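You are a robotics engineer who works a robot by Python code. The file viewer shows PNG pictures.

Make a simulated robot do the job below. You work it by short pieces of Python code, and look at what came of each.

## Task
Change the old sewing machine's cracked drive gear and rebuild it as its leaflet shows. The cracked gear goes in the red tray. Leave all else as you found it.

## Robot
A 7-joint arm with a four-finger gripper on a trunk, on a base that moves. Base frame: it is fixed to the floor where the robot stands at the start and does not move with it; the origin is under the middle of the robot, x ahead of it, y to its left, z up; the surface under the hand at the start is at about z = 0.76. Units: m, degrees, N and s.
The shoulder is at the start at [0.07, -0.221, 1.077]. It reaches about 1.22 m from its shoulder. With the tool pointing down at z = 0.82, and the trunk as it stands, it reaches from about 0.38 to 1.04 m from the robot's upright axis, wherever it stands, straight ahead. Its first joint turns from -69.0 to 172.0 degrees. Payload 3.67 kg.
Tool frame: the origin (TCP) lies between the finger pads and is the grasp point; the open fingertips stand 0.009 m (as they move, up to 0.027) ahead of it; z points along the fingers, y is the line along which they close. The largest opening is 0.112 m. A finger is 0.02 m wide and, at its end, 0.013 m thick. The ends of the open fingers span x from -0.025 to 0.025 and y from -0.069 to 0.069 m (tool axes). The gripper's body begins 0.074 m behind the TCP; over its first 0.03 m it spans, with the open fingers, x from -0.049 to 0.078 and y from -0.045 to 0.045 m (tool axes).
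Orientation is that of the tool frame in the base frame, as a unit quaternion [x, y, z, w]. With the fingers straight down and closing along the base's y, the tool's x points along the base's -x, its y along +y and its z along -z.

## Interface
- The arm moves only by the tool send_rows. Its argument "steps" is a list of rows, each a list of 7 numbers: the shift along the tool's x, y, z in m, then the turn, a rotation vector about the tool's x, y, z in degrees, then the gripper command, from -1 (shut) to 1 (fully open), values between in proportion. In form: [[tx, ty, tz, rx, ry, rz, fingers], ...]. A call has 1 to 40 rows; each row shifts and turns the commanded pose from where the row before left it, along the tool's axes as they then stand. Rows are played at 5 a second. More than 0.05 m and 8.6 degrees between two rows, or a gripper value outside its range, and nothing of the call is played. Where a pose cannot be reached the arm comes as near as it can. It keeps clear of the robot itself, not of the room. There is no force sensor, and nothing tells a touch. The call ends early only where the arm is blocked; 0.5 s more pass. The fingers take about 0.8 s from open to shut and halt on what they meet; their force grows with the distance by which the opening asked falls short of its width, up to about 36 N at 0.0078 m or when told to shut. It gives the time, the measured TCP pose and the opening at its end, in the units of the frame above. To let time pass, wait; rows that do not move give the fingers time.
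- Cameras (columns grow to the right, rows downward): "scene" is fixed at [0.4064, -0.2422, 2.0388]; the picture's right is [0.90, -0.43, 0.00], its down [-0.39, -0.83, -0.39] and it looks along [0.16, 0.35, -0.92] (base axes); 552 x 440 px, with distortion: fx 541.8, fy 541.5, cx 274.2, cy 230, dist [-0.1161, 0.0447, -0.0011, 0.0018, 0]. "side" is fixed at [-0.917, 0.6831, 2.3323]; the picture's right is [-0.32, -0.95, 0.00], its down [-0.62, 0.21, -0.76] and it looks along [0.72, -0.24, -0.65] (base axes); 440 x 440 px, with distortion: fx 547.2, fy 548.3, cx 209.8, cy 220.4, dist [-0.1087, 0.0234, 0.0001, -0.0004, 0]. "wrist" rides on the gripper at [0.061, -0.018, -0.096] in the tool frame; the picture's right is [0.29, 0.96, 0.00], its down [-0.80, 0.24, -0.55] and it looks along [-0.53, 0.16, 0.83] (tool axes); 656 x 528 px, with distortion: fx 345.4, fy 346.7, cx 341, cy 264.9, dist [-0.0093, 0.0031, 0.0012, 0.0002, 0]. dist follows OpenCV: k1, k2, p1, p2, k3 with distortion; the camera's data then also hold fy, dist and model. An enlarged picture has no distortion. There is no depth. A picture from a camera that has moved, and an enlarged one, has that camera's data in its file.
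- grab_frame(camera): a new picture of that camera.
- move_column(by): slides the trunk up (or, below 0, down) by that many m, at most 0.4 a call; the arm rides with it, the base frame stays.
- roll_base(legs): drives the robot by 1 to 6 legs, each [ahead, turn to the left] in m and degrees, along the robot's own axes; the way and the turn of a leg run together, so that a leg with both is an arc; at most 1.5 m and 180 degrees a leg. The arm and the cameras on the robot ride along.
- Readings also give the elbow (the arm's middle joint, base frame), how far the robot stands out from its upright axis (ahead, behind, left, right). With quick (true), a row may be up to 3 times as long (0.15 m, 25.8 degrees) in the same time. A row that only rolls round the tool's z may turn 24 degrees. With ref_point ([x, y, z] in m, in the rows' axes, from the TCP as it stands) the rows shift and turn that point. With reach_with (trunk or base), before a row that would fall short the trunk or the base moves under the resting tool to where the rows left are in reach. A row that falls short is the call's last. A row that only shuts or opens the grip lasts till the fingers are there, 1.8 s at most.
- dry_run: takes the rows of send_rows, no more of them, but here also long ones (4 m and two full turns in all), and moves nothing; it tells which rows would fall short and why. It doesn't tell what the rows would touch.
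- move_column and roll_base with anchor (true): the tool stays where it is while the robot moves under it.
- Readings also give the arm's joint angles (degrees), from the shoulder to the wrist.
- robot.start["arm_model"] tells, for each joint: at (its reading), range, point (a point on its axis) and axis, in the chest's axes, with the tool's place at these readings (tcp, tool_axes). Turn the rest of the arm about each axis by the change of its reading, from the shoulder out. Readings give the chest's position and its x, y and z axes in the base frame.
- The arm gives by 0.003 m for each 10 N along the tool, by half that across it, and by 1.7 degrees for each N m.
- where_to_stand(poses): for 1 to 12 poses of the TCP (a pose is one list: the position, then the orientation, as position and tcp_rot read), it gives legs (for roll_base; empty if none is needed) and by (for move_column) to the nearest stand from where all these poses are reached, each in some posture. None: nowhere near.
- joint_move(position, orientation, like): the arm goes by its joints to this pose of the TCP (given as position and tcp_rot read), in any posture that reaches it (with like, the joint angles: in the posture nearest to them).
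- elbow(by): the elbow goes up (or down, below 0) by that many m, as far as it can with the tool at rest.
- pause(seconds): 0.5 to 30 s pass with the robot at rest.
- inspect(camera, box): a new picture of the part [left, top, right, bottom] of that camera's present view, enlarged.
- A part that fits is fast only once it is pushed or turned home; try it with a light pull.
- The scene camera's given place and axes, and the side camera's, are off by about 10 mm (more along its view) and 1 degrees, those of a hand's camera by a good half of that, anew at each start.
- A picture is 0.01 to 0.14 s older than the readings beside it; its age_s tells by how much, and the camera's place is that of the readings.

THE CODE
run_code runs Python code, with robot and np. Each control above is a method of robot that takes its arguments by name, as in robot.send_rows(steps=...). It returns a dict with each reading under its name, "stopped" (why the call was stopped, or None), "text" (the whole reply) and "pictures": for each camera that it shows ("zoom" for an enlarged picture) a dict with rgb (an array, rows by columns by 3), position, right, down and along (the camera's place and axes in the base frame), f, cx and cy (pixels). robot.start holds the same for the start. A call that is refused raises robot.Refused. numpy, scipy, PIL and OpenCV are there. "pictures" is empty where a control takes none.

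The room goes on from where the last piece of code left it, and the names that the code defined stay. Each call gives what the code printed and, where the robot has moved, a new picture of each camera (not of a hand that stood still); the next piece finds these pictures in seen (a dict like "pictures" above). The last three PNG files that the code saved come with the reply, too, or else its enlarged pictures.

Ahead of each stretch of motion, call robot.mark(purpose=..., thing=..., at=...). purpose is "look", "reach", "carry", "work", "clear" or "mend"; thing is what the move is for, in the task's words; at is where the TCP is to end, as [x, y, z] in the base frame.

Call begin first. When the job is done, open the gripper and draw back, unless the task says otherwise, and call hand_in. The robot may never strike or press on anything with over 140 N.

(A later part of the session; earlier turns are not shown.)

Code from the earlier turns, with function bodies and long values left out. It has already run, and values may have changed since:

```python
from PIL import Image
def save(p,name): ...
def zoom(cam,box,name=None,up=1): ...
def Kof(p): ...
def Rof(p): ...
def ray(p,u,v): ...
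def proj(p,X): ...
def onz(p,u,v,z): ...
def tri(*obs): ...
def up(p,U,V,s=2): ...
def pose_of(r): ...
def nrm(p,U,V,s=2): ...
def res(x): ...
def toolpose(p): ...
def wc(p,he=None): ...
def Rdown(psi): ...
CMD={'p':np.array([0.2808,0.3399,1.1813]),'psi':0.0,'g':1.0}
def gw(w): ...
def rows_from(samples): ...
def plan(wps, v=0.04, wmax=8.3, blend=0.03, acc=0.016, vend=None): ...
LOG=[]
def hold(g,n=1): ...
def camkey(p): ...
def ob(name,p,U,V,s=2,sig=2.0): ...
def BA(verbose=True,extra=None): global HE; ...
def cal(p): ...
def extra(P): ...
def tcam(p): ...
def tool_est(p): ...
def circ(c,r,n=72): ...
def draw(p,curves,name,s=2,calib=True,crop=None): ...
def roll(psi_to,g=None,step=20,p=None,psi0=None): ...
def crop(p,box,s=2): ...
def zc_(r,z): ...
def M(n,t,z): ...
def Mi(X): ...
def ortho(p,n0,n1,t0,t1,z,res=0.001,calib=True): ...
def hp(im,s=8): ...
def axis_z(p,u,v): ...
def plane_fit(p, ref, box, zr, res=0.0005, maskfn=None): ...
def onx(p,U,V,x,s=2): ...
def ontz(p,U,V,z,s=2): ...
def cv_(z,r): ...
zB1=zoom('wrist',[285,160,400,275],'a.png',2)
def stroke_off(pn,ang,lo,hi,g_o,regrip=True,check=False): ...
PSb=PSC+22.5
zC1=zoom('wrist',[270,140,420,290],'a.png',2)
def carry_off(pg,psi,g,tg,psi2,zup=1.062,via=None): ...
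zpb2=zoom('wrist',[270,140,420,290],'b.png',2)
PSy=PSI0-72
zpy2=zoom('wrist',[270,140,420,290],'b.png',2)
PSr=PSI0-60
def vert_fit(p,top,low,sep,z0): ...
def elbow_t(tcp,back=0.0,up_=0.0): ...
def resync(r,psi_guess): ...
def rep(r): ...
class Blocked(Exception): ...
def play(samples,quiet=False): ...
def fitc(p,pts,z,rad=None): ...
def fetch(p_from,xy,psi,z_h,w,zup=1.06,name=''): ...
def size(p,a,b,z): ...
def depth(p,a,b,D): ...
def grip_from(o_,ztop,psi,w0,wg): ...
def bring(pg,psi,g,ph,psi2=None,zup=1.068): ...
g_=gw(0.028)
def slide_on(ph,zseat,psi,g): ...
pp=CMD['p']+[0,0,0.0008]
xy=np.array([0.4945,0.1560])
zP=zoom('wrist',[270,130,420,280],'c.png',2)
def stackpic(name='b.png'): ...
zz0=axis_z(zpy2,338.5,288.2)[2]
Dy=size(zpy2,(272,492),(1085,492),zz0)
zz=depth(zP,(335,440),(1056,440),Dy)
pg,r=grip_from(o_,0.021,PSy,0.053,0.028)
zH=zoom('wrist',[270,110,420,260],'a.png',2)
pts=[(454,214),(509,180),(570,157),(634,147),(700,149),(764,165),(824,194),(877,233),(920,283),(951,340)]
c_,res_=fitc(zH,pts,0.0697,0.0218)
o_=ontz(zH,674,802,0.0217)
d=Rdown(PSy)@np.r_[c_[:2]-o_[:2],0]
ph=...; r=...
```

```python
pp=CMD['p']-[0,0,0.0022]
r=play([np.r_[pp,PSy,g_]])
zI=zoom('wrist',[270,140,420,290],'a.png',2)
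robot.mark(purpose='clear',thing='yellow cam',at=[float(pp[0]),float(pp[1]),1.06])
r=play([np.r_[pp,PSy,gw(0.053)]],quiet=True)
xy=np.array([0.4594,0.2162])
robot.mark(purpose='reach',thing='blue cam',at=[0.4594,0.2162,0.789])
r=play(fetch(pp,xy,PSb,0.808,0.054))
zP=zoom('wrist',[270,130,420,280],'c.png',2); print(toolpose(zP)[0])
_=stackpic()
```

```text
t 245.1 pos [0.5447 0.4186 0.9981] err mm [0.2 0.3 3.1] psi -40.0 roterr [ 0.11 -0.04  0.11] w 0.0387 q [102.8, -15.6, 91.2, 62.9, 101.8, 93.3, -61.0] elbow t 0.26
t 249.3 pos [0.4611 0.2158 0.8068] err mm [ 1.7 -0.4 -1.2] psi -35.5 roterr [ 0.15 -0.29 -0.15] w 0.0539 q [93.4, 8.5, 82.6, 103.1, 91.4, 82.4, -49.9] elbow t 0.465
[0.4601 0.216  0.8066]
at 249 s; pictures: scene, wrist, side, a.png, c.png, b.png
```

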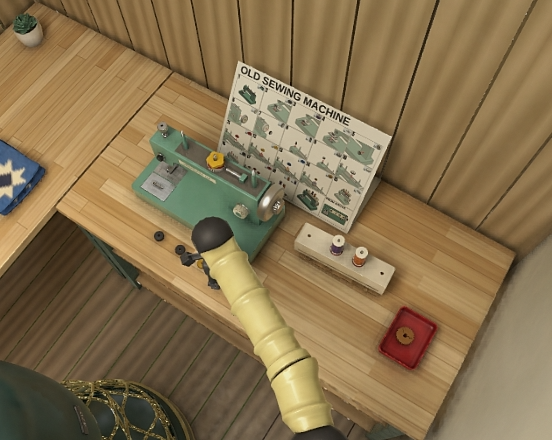

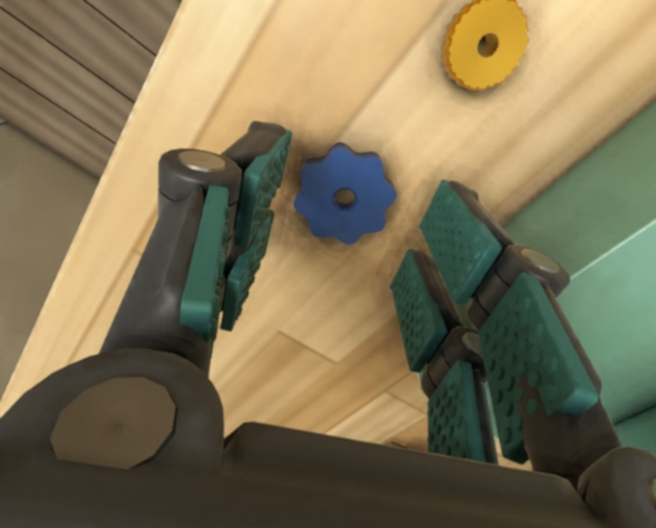

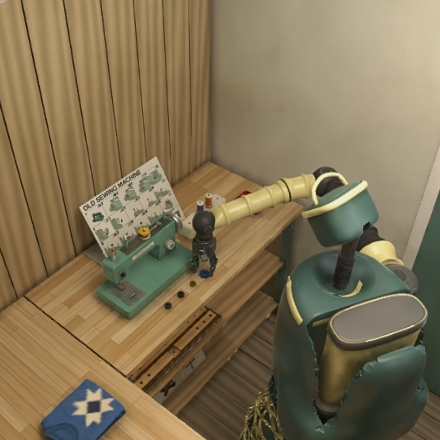

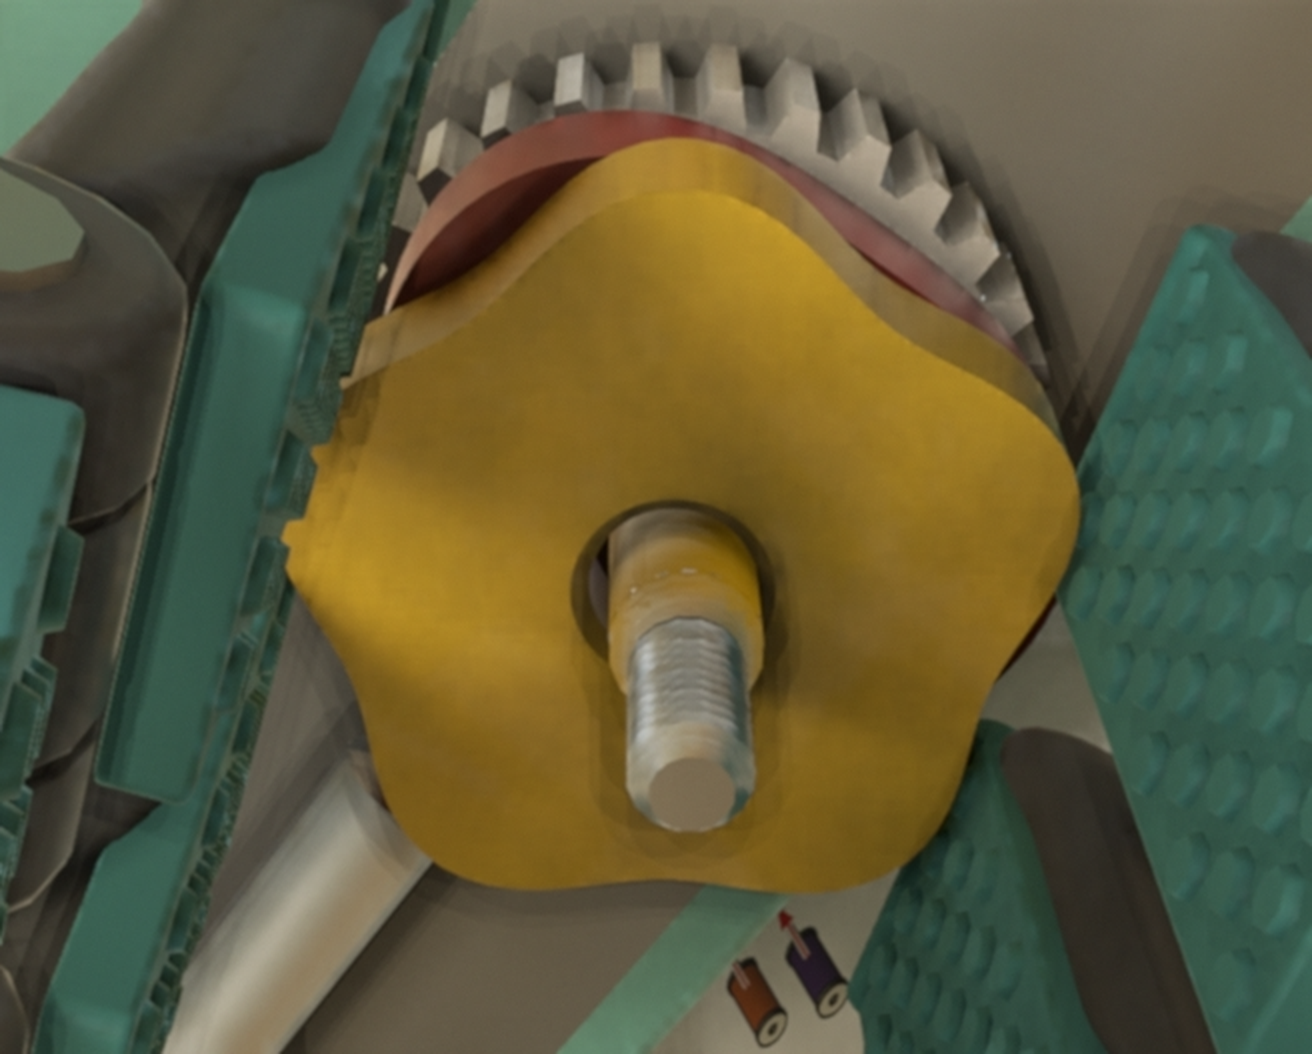

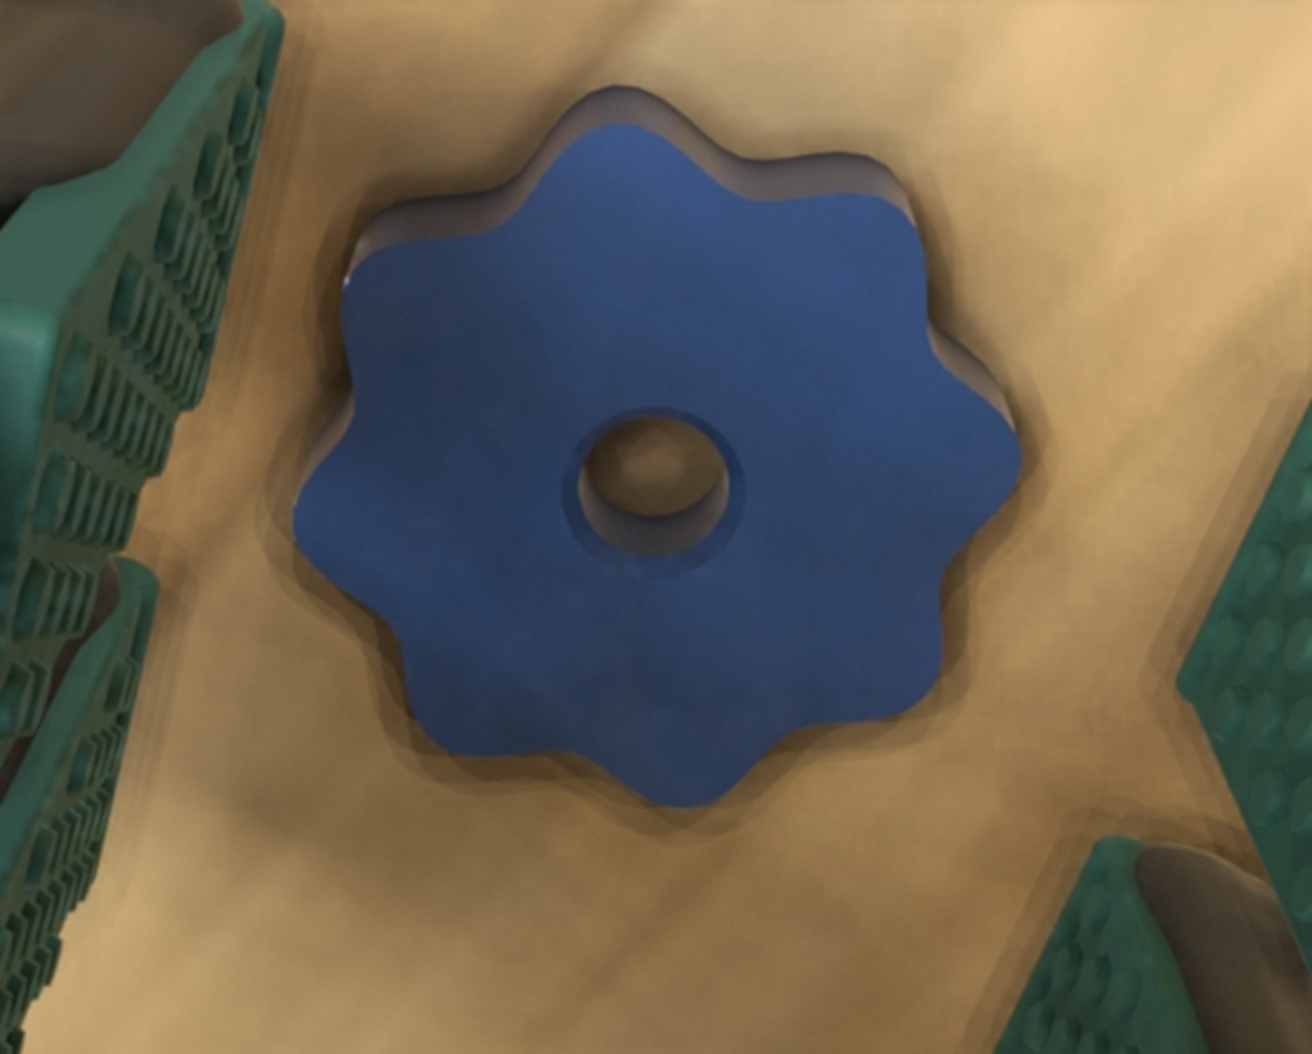

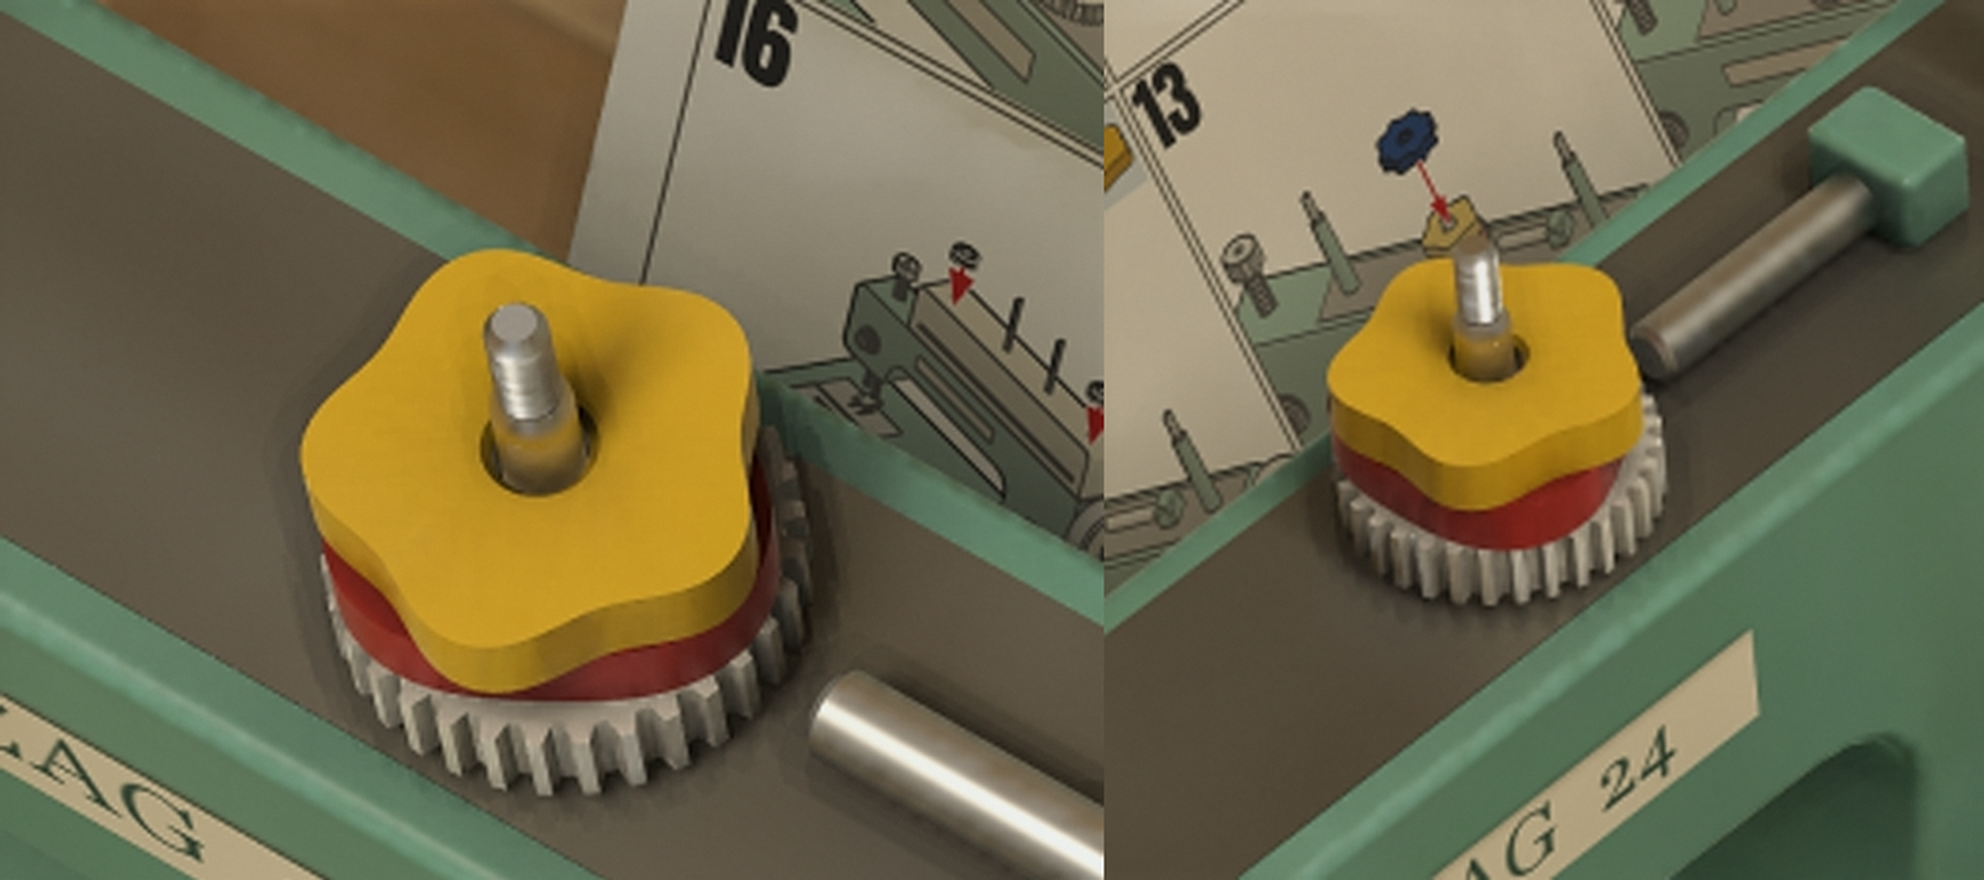

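```python
zz=depth(zP,(293,520),(1021,462),0.0424); print(zz, size(zpb2,(272,612),(1084,545),0.0225))
o_=ontz(zP,654,492,(zz+0.0384)/2); print(o_)
pg,r=grip_from(o_,0.021,PSb,0.053,0.028)
zP1=zoom('wrist',[270,140,420,290],'b.png',2)
assert 0.037<r['gripper_width']<0.041
ph=np.array([0.5447,0.4188,1.030])
robot.mark(purpose='carry',thing='blue cam',at=[0.5447,0.4188,1.005])
r=play(bring(pg,PSb,g_,ph))
zH=zoom('wrist',[270,110,420,260],'a.png',2); print(toolpose(zH)[0])
```

```text
0.03996265692104113 0.042642135513135546
[ 0.0016 -0.0015  0.0392]
grip at [0.4572 0.2159 0.7898]
t 250.6 pos [0.4576 0.2163 0.79  ] err mm [0.4 0.4 0.2] psi -35.5 roterr [ 0.15 -0.29 -0.15] w 0.0391 q [92.5, 8.3, 81.4, 103.1, 90.3, 81.4, -49.6] elbow t 0.464
t 254.1 pos [0.5444 0.4185 1.0295] err mm [-0.3 -0.3 -0.5] psi -35.5 roterr [ 0.15 -0.29 -0.26] w 0.0391 q [105.5, -16.0, 91.6, 61.3, 104.1, 94.6, -66.1] elbow t 0.255
[0.5442 0.4188 1.0304]
at 254 s; pictures: scene, wrist, side, b.png, a.png
```

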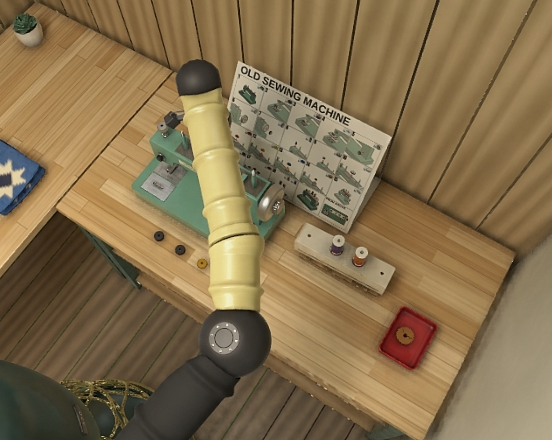

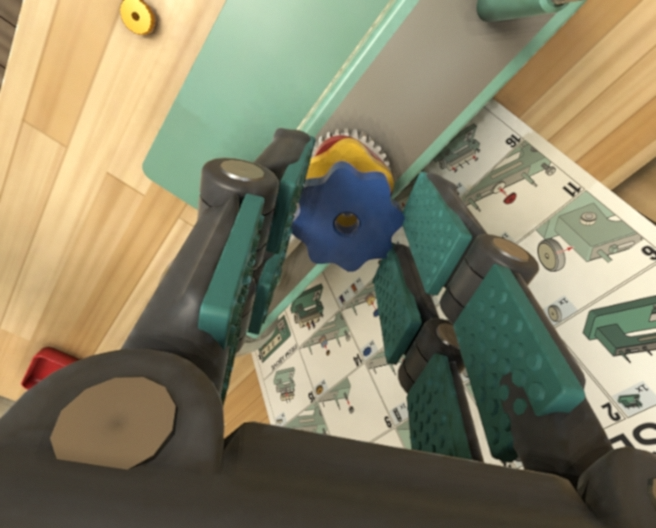

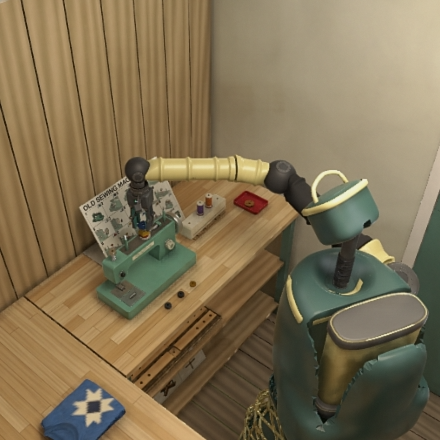

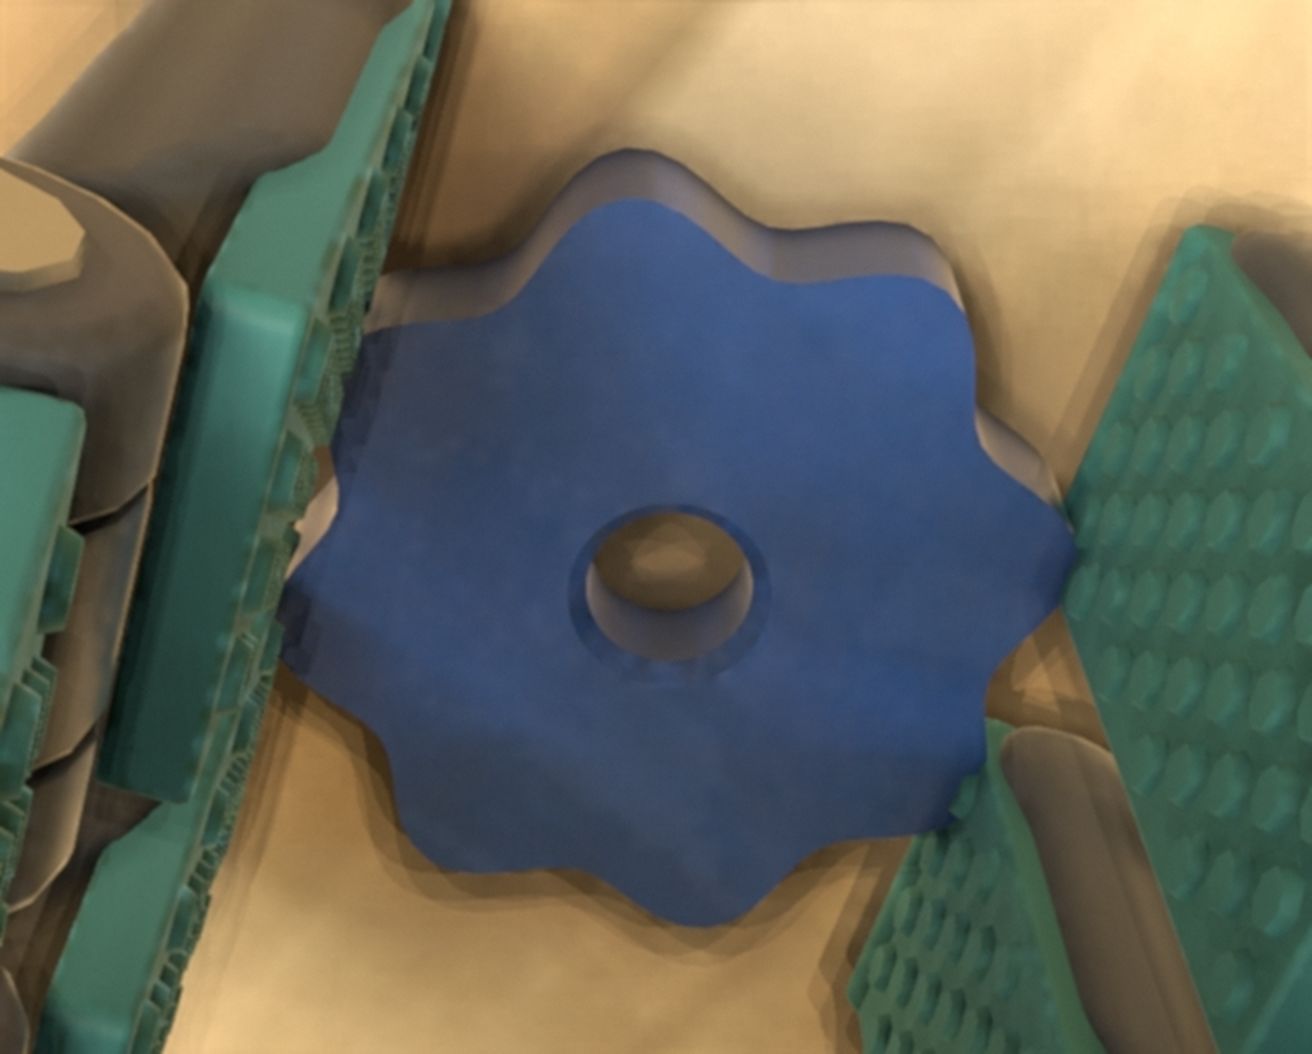

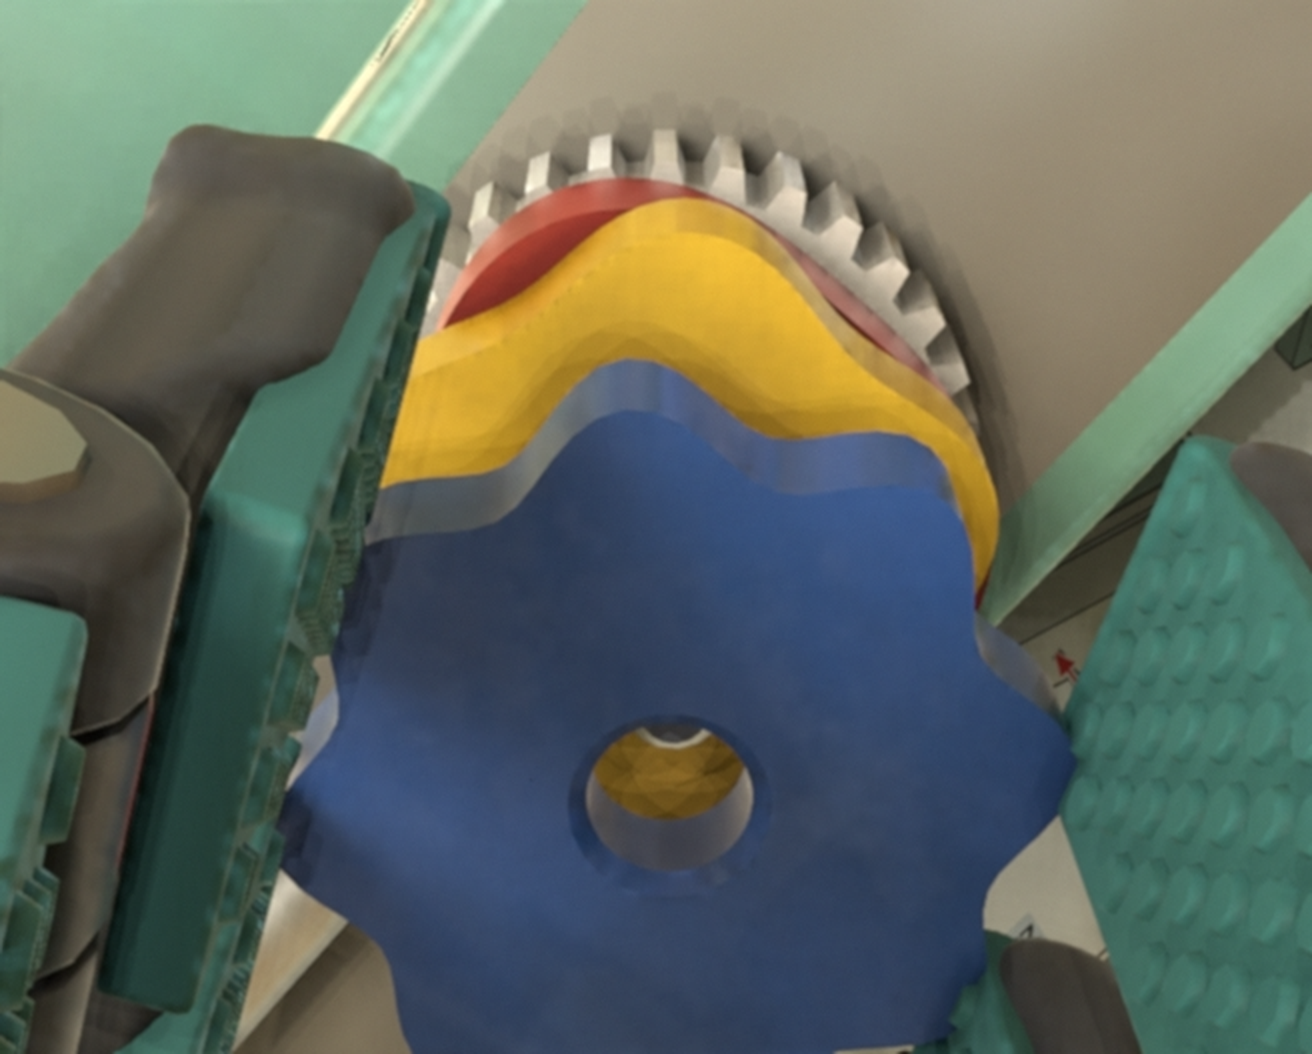

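```python
zb_=depth(zP1,(638,199),(705,927),size(zC1,(635,188),(707,922),0.0218)); print(zb_)
pts=[(479,219),(537,187),(601,168),(665,162),(731,168),(793,189),(851,222),(900,266),(939,320),(965,376)]
c_,res_=fitc(zH,pts,0.0687,0.0218); print(c_,res_)
o_=ontz(zH,670,807,zb_); print(o_)
d=Rdown(PSb)@np.r_[c_[:2]-o_[:2],0]; print(d)
if np.linalg.norm(d)<0.002:
    ph=ph+d; zseat=0.9862+zb_-0.0042
    r=slide_on(ph,zseat,PSb,g_)
    zI=zoom('wrist',[270,140,420,290],'a.png',2); print(toolpose(zI)[0])
    zI3=zoom('side',[130,215,170,255],'c.png',2)
```

```text
0.022340476610884608
[-0.0008 -0.0003] [-0.06 -0.01 -0.01  0.01  0.08  0.01  0.   -0.02 -0.05  0.  ]
[-0.0006 -0.      0.0223]
[ 0.     -0.0003  0.    ]
t 255.3 pos [0.5436 0.4181 1.006 ] err mm [-1.1 -0.4  1.7] psi -35.5 roterr [ 0.15 -0.29 -0.26] w 0.0391 q [104.1, -15.7, 90.6, 62.4, 103.3, 93.1, -65.7] elbow t 0.257
[0.5445 0.4187 1.0066]
at 255 s; pictures: scene, wrist, side, a.png, c.png
```

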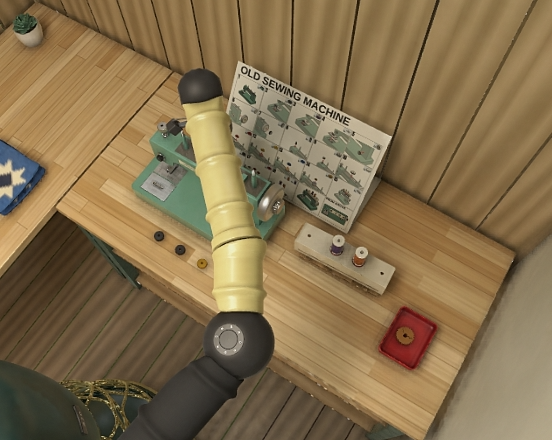

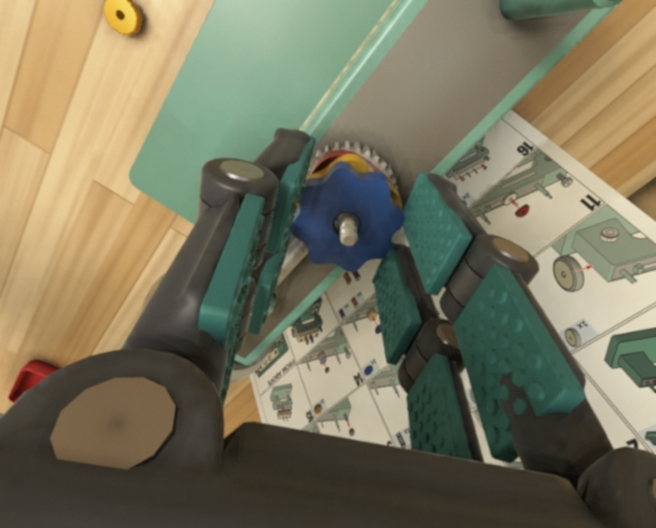

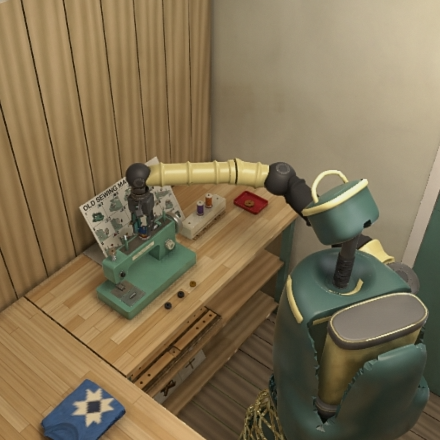

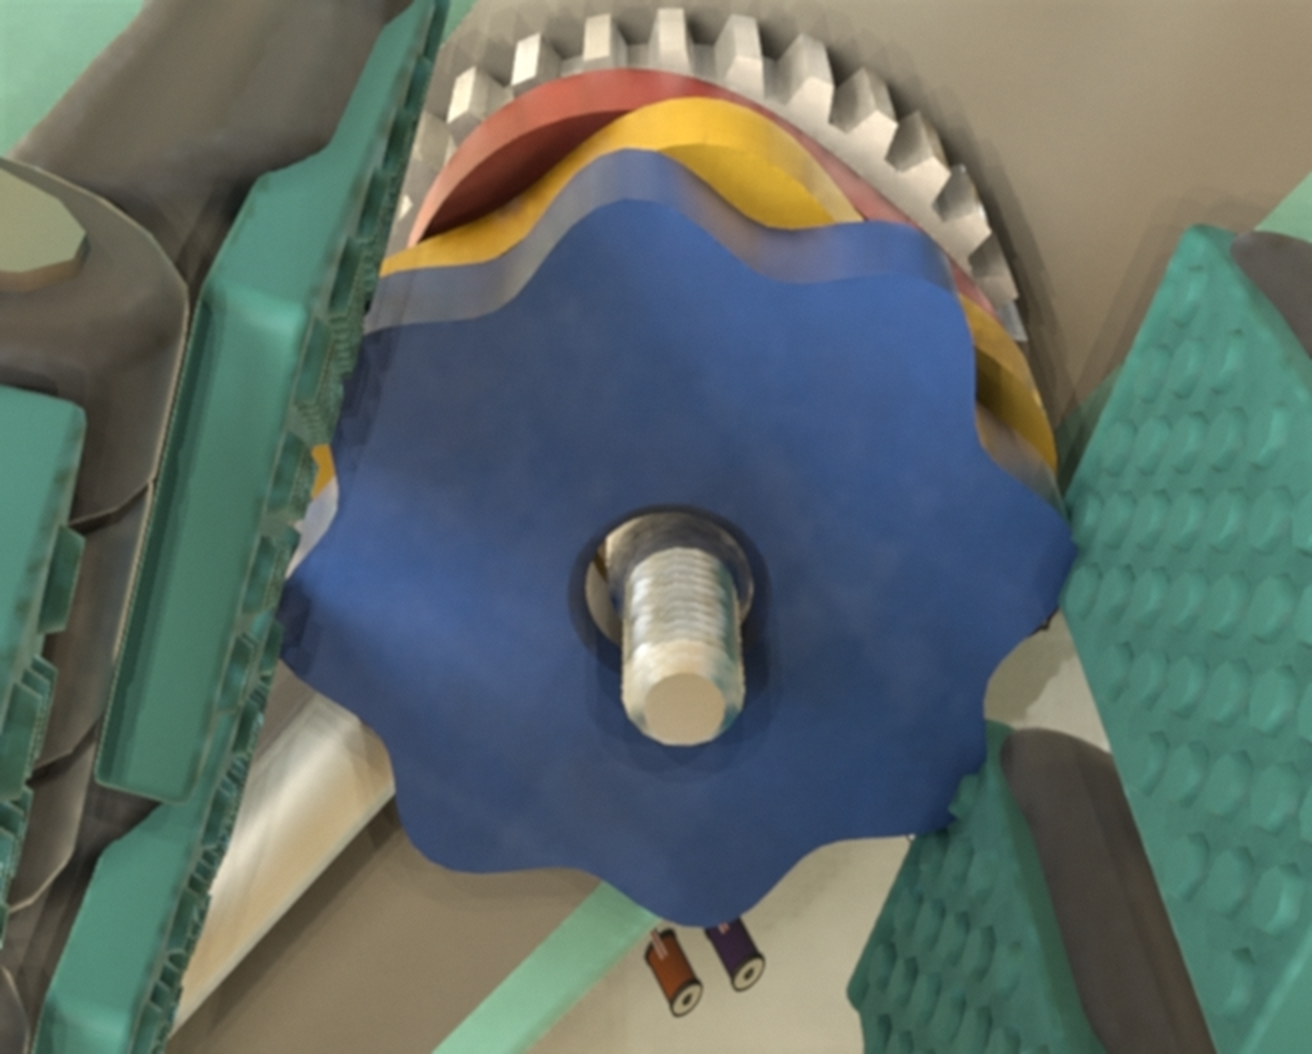

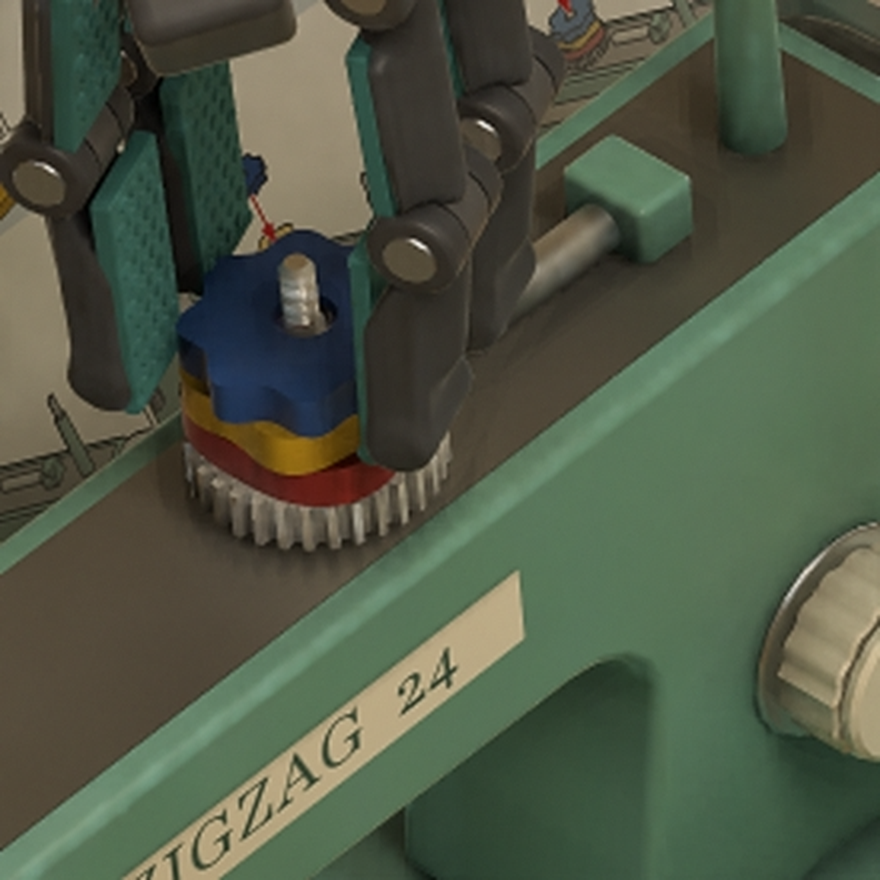

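```python
import inspect as _i
sm=[np.r_[CMD['p'],PSb,gw(0.053)]]
sm+=list(fetch(CMD['p'],(0.4217,0.2757),32,0.81,0.04))
print(len(sm)); print(np.round(np.array(sm),3))
d=robot.dry_run(steps=rows_from(sm)); print(d['text'])
z=zoom('scene',[200,200,320,296],'a.png',2)
for k in ('scene','side','wrist'):
    save(robot.grab_frame(camera=k)['pictures'][k],k+'.png') if k=='wrist' else None
```

```text
16
[[  0.545   0.419   1.004 -35.484  -0.054]
 [  0.545   0.419   1.012 -35.484  -0.469]
 [  0.545   0.419   1.032 -35.484  -0.394]
 [  0.539   0.413   1.059 -33.49   -0.288]
 [  0.516   0.39    1.056 -25.582  -0.286]
 [  0.493   0.367   1.052 -17.674  -0.286]
 [  0.472   0.346   1.045  -9.766  -0.286]
 [  0.455   0.327   1.029  -1.858  -0.286]
 [  0.443   0.312   1.002   6.05   -0.286]
 [  0.436   0.301   0.966  13.445  -0.286]
 [  0.431   0.291   0.93   20.482  -0.286]
 [  0.425   0.282   0.893  27.464  -0.286]
 [  0.422   0.276   0.859  31.456  -0.286]
 [  0.422   0.276   0.833  32.     -0.286]
 [  0.422   0.276   0.817  32.     -0.286]
 [  0.422   0.276   0.81   32.     -0.286]]
every row is in reach
at 255 s; pictures: scene, wrist, side, a.png, wrist.png
```

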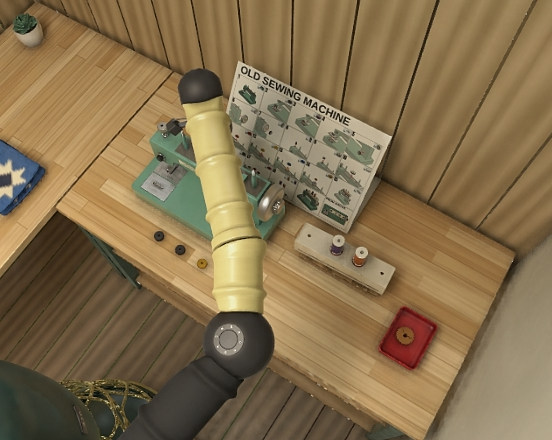

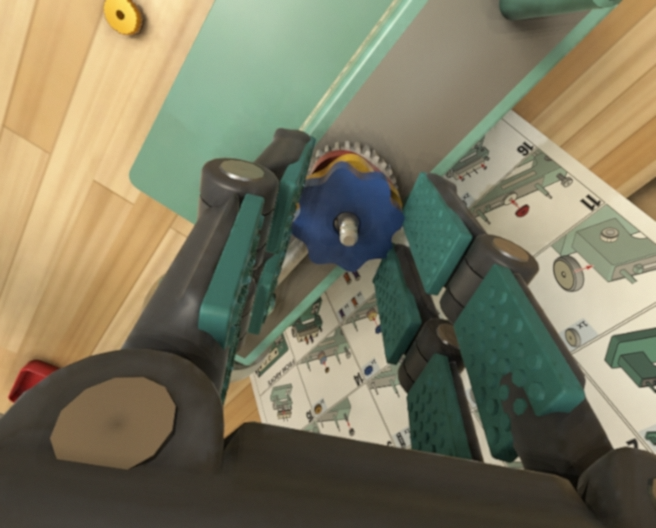

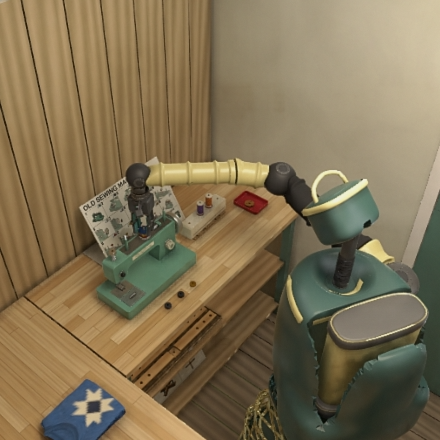

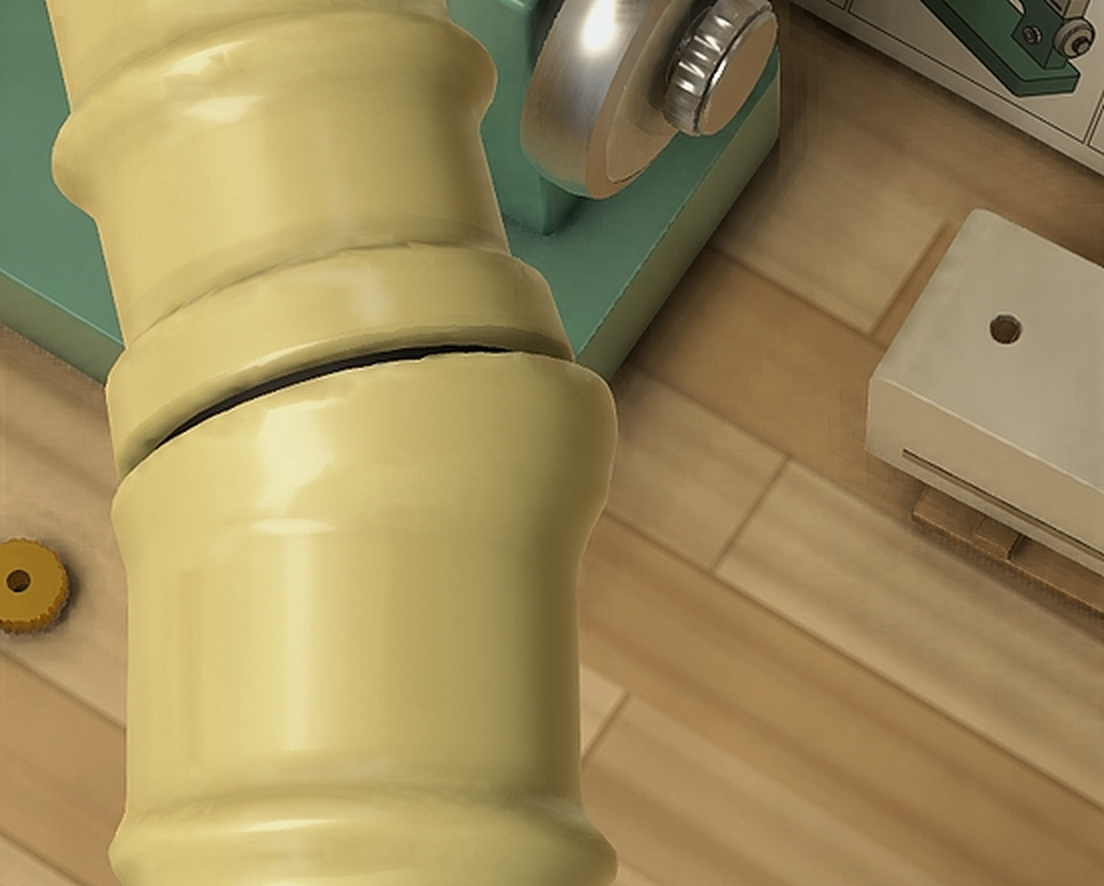

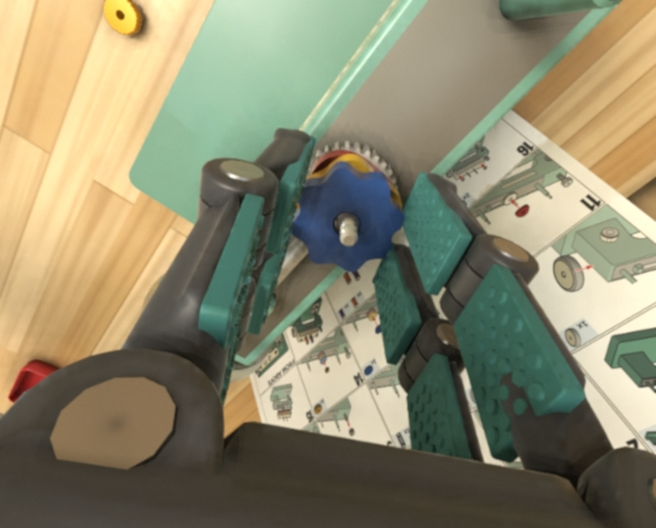

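```python
robot.mark(purpose='clear',thing='blue cam',at=[0.5447,0.4185,1.06])
play([np.r_[CMD['p'],PSb,gw(0.053)]],quiet=True)
robot.mark(purpose='reach',thing='brass nut',at=[0.4217,0.2757,0.791])
r=play(fetch(CMD['p'],(0.4217,0.2757),32,0.81,0.04))
zn=zoom('wrist',[270,110,420,260],'a.png',2)
a,b=stackpic('b.png')
```

```text
t 259.6 pos [0.4228 0.2746 0.8095] err mm [ 1.1 -1.1 -0.5] psi 32.0 roterr [-0.02 -0.36 -0.06] w 0.0407 q [91.5, 2.0, 84.9, 101.0, 90.1, 84.8, -112.8] elbow t 0.415
at 260 s; pictures: scene, wrist, side, a.png, b.png
```

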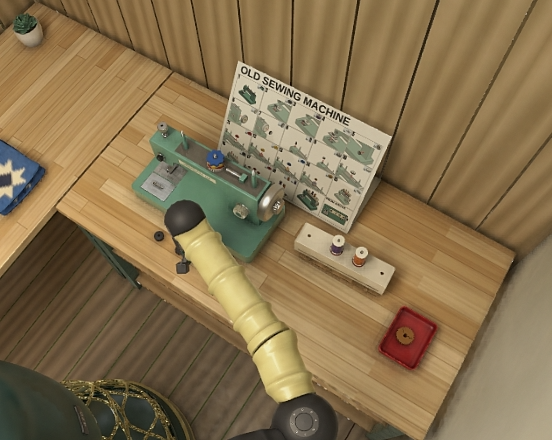

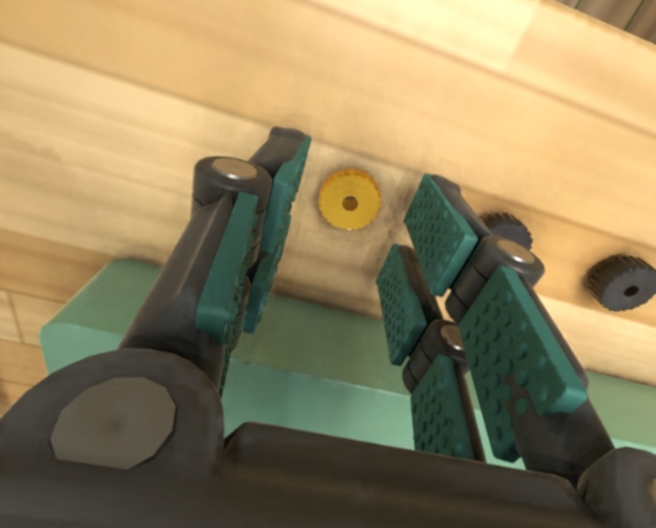

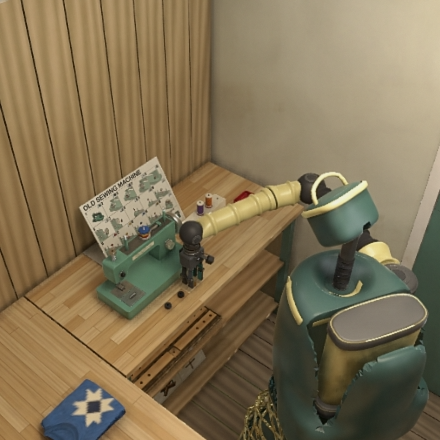

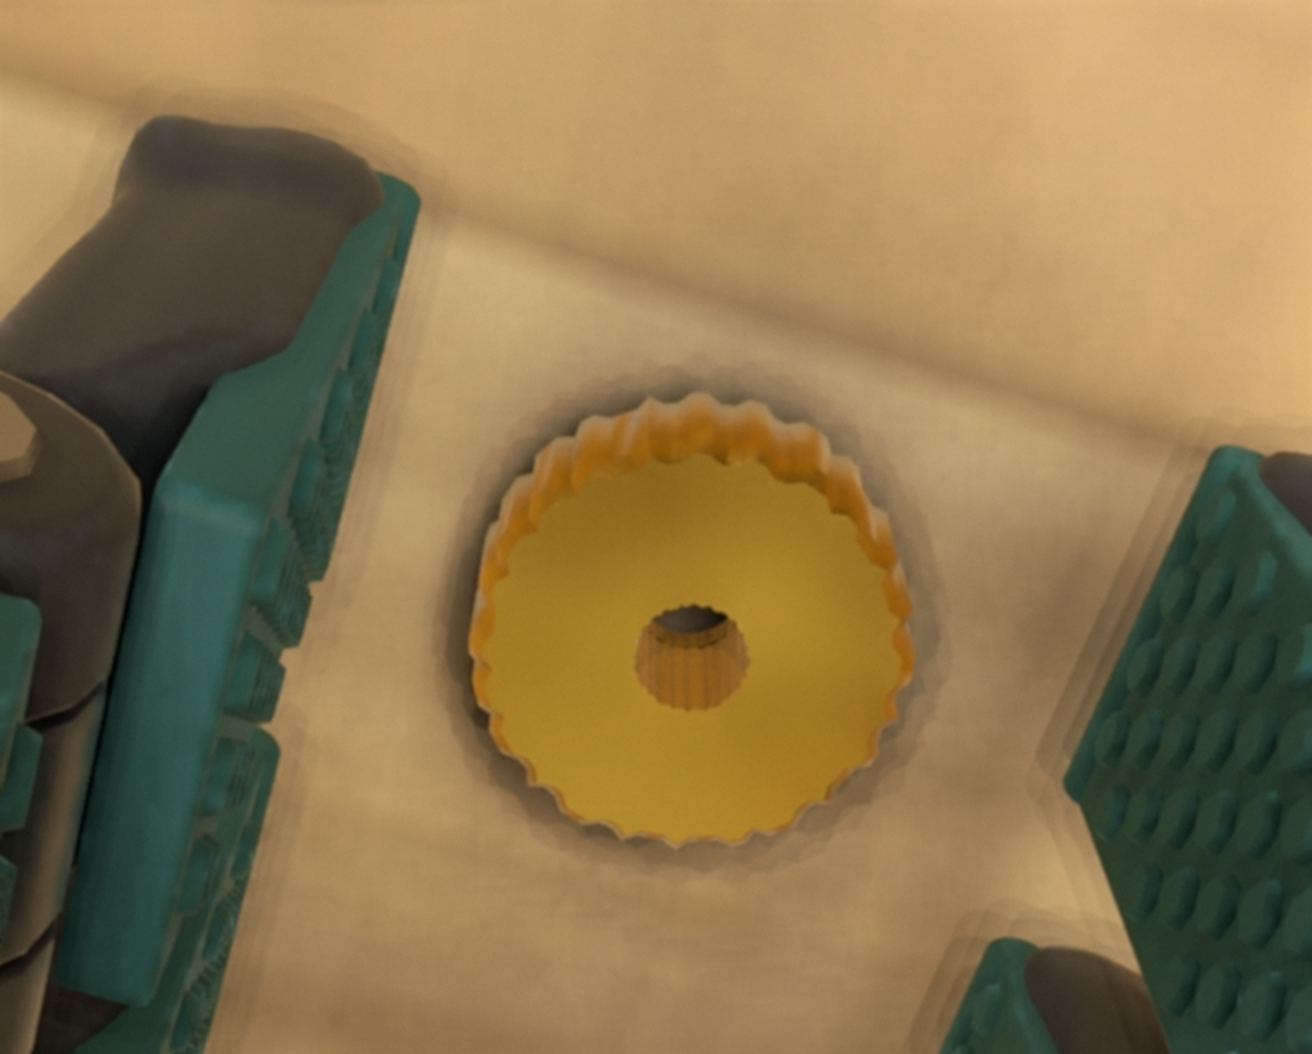

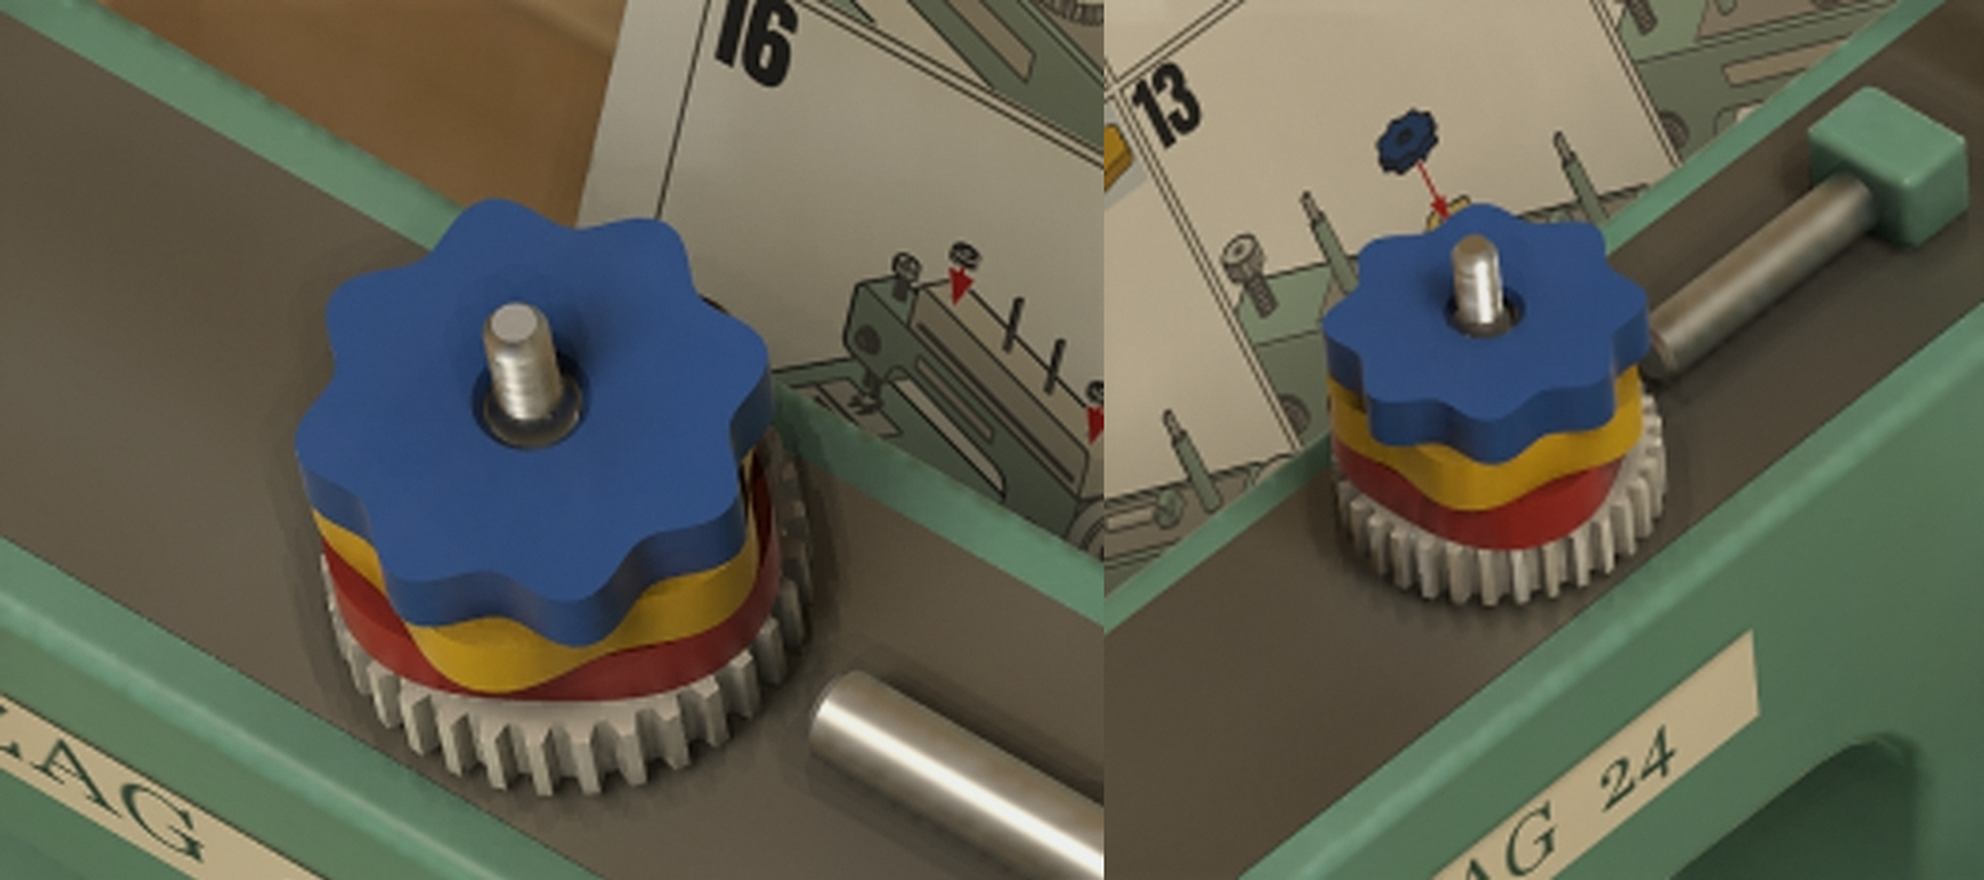

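```python
zt=zc_(r,zn)-0.7715
print(zt)
for z_ in (zt-0.001,zt,zt+0.001): print(ontz(zn,692,657,z_))
print(fitc(zn,[(471,652),(482,706),(498,750),(528,785),(568,818),(622,838),(677,848),(740,844),(790,829),(830,799),(876,764),(898,722),(912,668)],zt))
print('ref in-hand', ontz(zB1,701,600,0.020))
# roll range at the shaft
for L in LOG[-6:]: print(L[0],np.round(L[1],4),round(L[2],1),L[3]['joint angles'])
print(robot.start['arm_model'])
```

```text
0.03825039132722707
[0.0016 0.0007 0.0373]
[0.0012 0.0009 0.0383]
[0.0008 0.001  0.0393]
(array([0.0014, 0.0008, 0.0128]), array([-0.05, -0.12,  0.15,  0.05,  0.14, -0.11, -0.09, -0.02,  0.09, -0.25,  0.23,  0.05, -0.07]))
ref in-hand [ 0.0003 -0.0002  0.02  ]
249.3 [0.4594 0.2162 0.808 ] -35.5 [93.4, 8.5, 82.6, 103.1, 91.4, 82.4, -49.9]
250.6 [0.4572 0.2159 0.7898] -35.5 [92.5, 8.3, 81.4, 103.1, 90.3, 81.4, -49.6]
254.1 [0.5447 0.4188 1.03  ] -35.5 [105.5, -16.0, 91.6, 61.3, 104.1, 94.6, -66.1]
255.3 [0.5447 0.4185 1.0043] -35.5 [104.1, -15.7, 90.6, 62.4, 103.3, 93.1, -65.7]
256.1 [0.5447 0.4185 1.0043] -35.5 [104.0, -15.7, 90.5, 62.5, 103.3, 93.0, -65.7]
259.6 [0.4217 0.2757 0.81  ] 32.0 [91.5, 2.0, 84.9, 101.0, 90.1, 84.8, -112.8]
{'at': [123.97, -10.11, 107.35, 102.74, 124.8, 91.63, -61.42], 'range': [[-66.0, 170.0], [-23.0, 147.0], [-147.0, 147.0], [2.0, 144.0], [-164.0, 164.0], [-115.0, 115.0], [-172.0, 172.0]], 'point': [[0.0698, -0.1362, 0.0001], [0.0698, -0.2215, 0.0001], [0.1972, -0.1941, 0.0859], [0.4832, -0.0958, 0.2918], [0.4364, 0.0528, 0.3171], [0.2803, 0.3394, 0.3264], [0.2803, 0.3394, 0.2714]], 'axis': [[0.0, -1.0, 0.0], [0.5589, 0.0, -0.8292], [0.8164, 0.1755, 0.5502], [-0.4901, -0.2936, 0.8208], [-0.4781, 0.8778, 0.0285], [-0.8782, -0.4783, -0.0001], [0.0001, 0.0001, -1.0]], 'slides': [False, False, False, False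, False, False, False], 'tcp': [0.2803, 0.3394, 0.1049], 'tool_axes': [[-1.0, 0.0, -0.0001], [0.0, 1.0, 0.0001], [0.0001, 0.0001, -1.0]]}
at 260 s; pictures: none, as the robot has not moved
```

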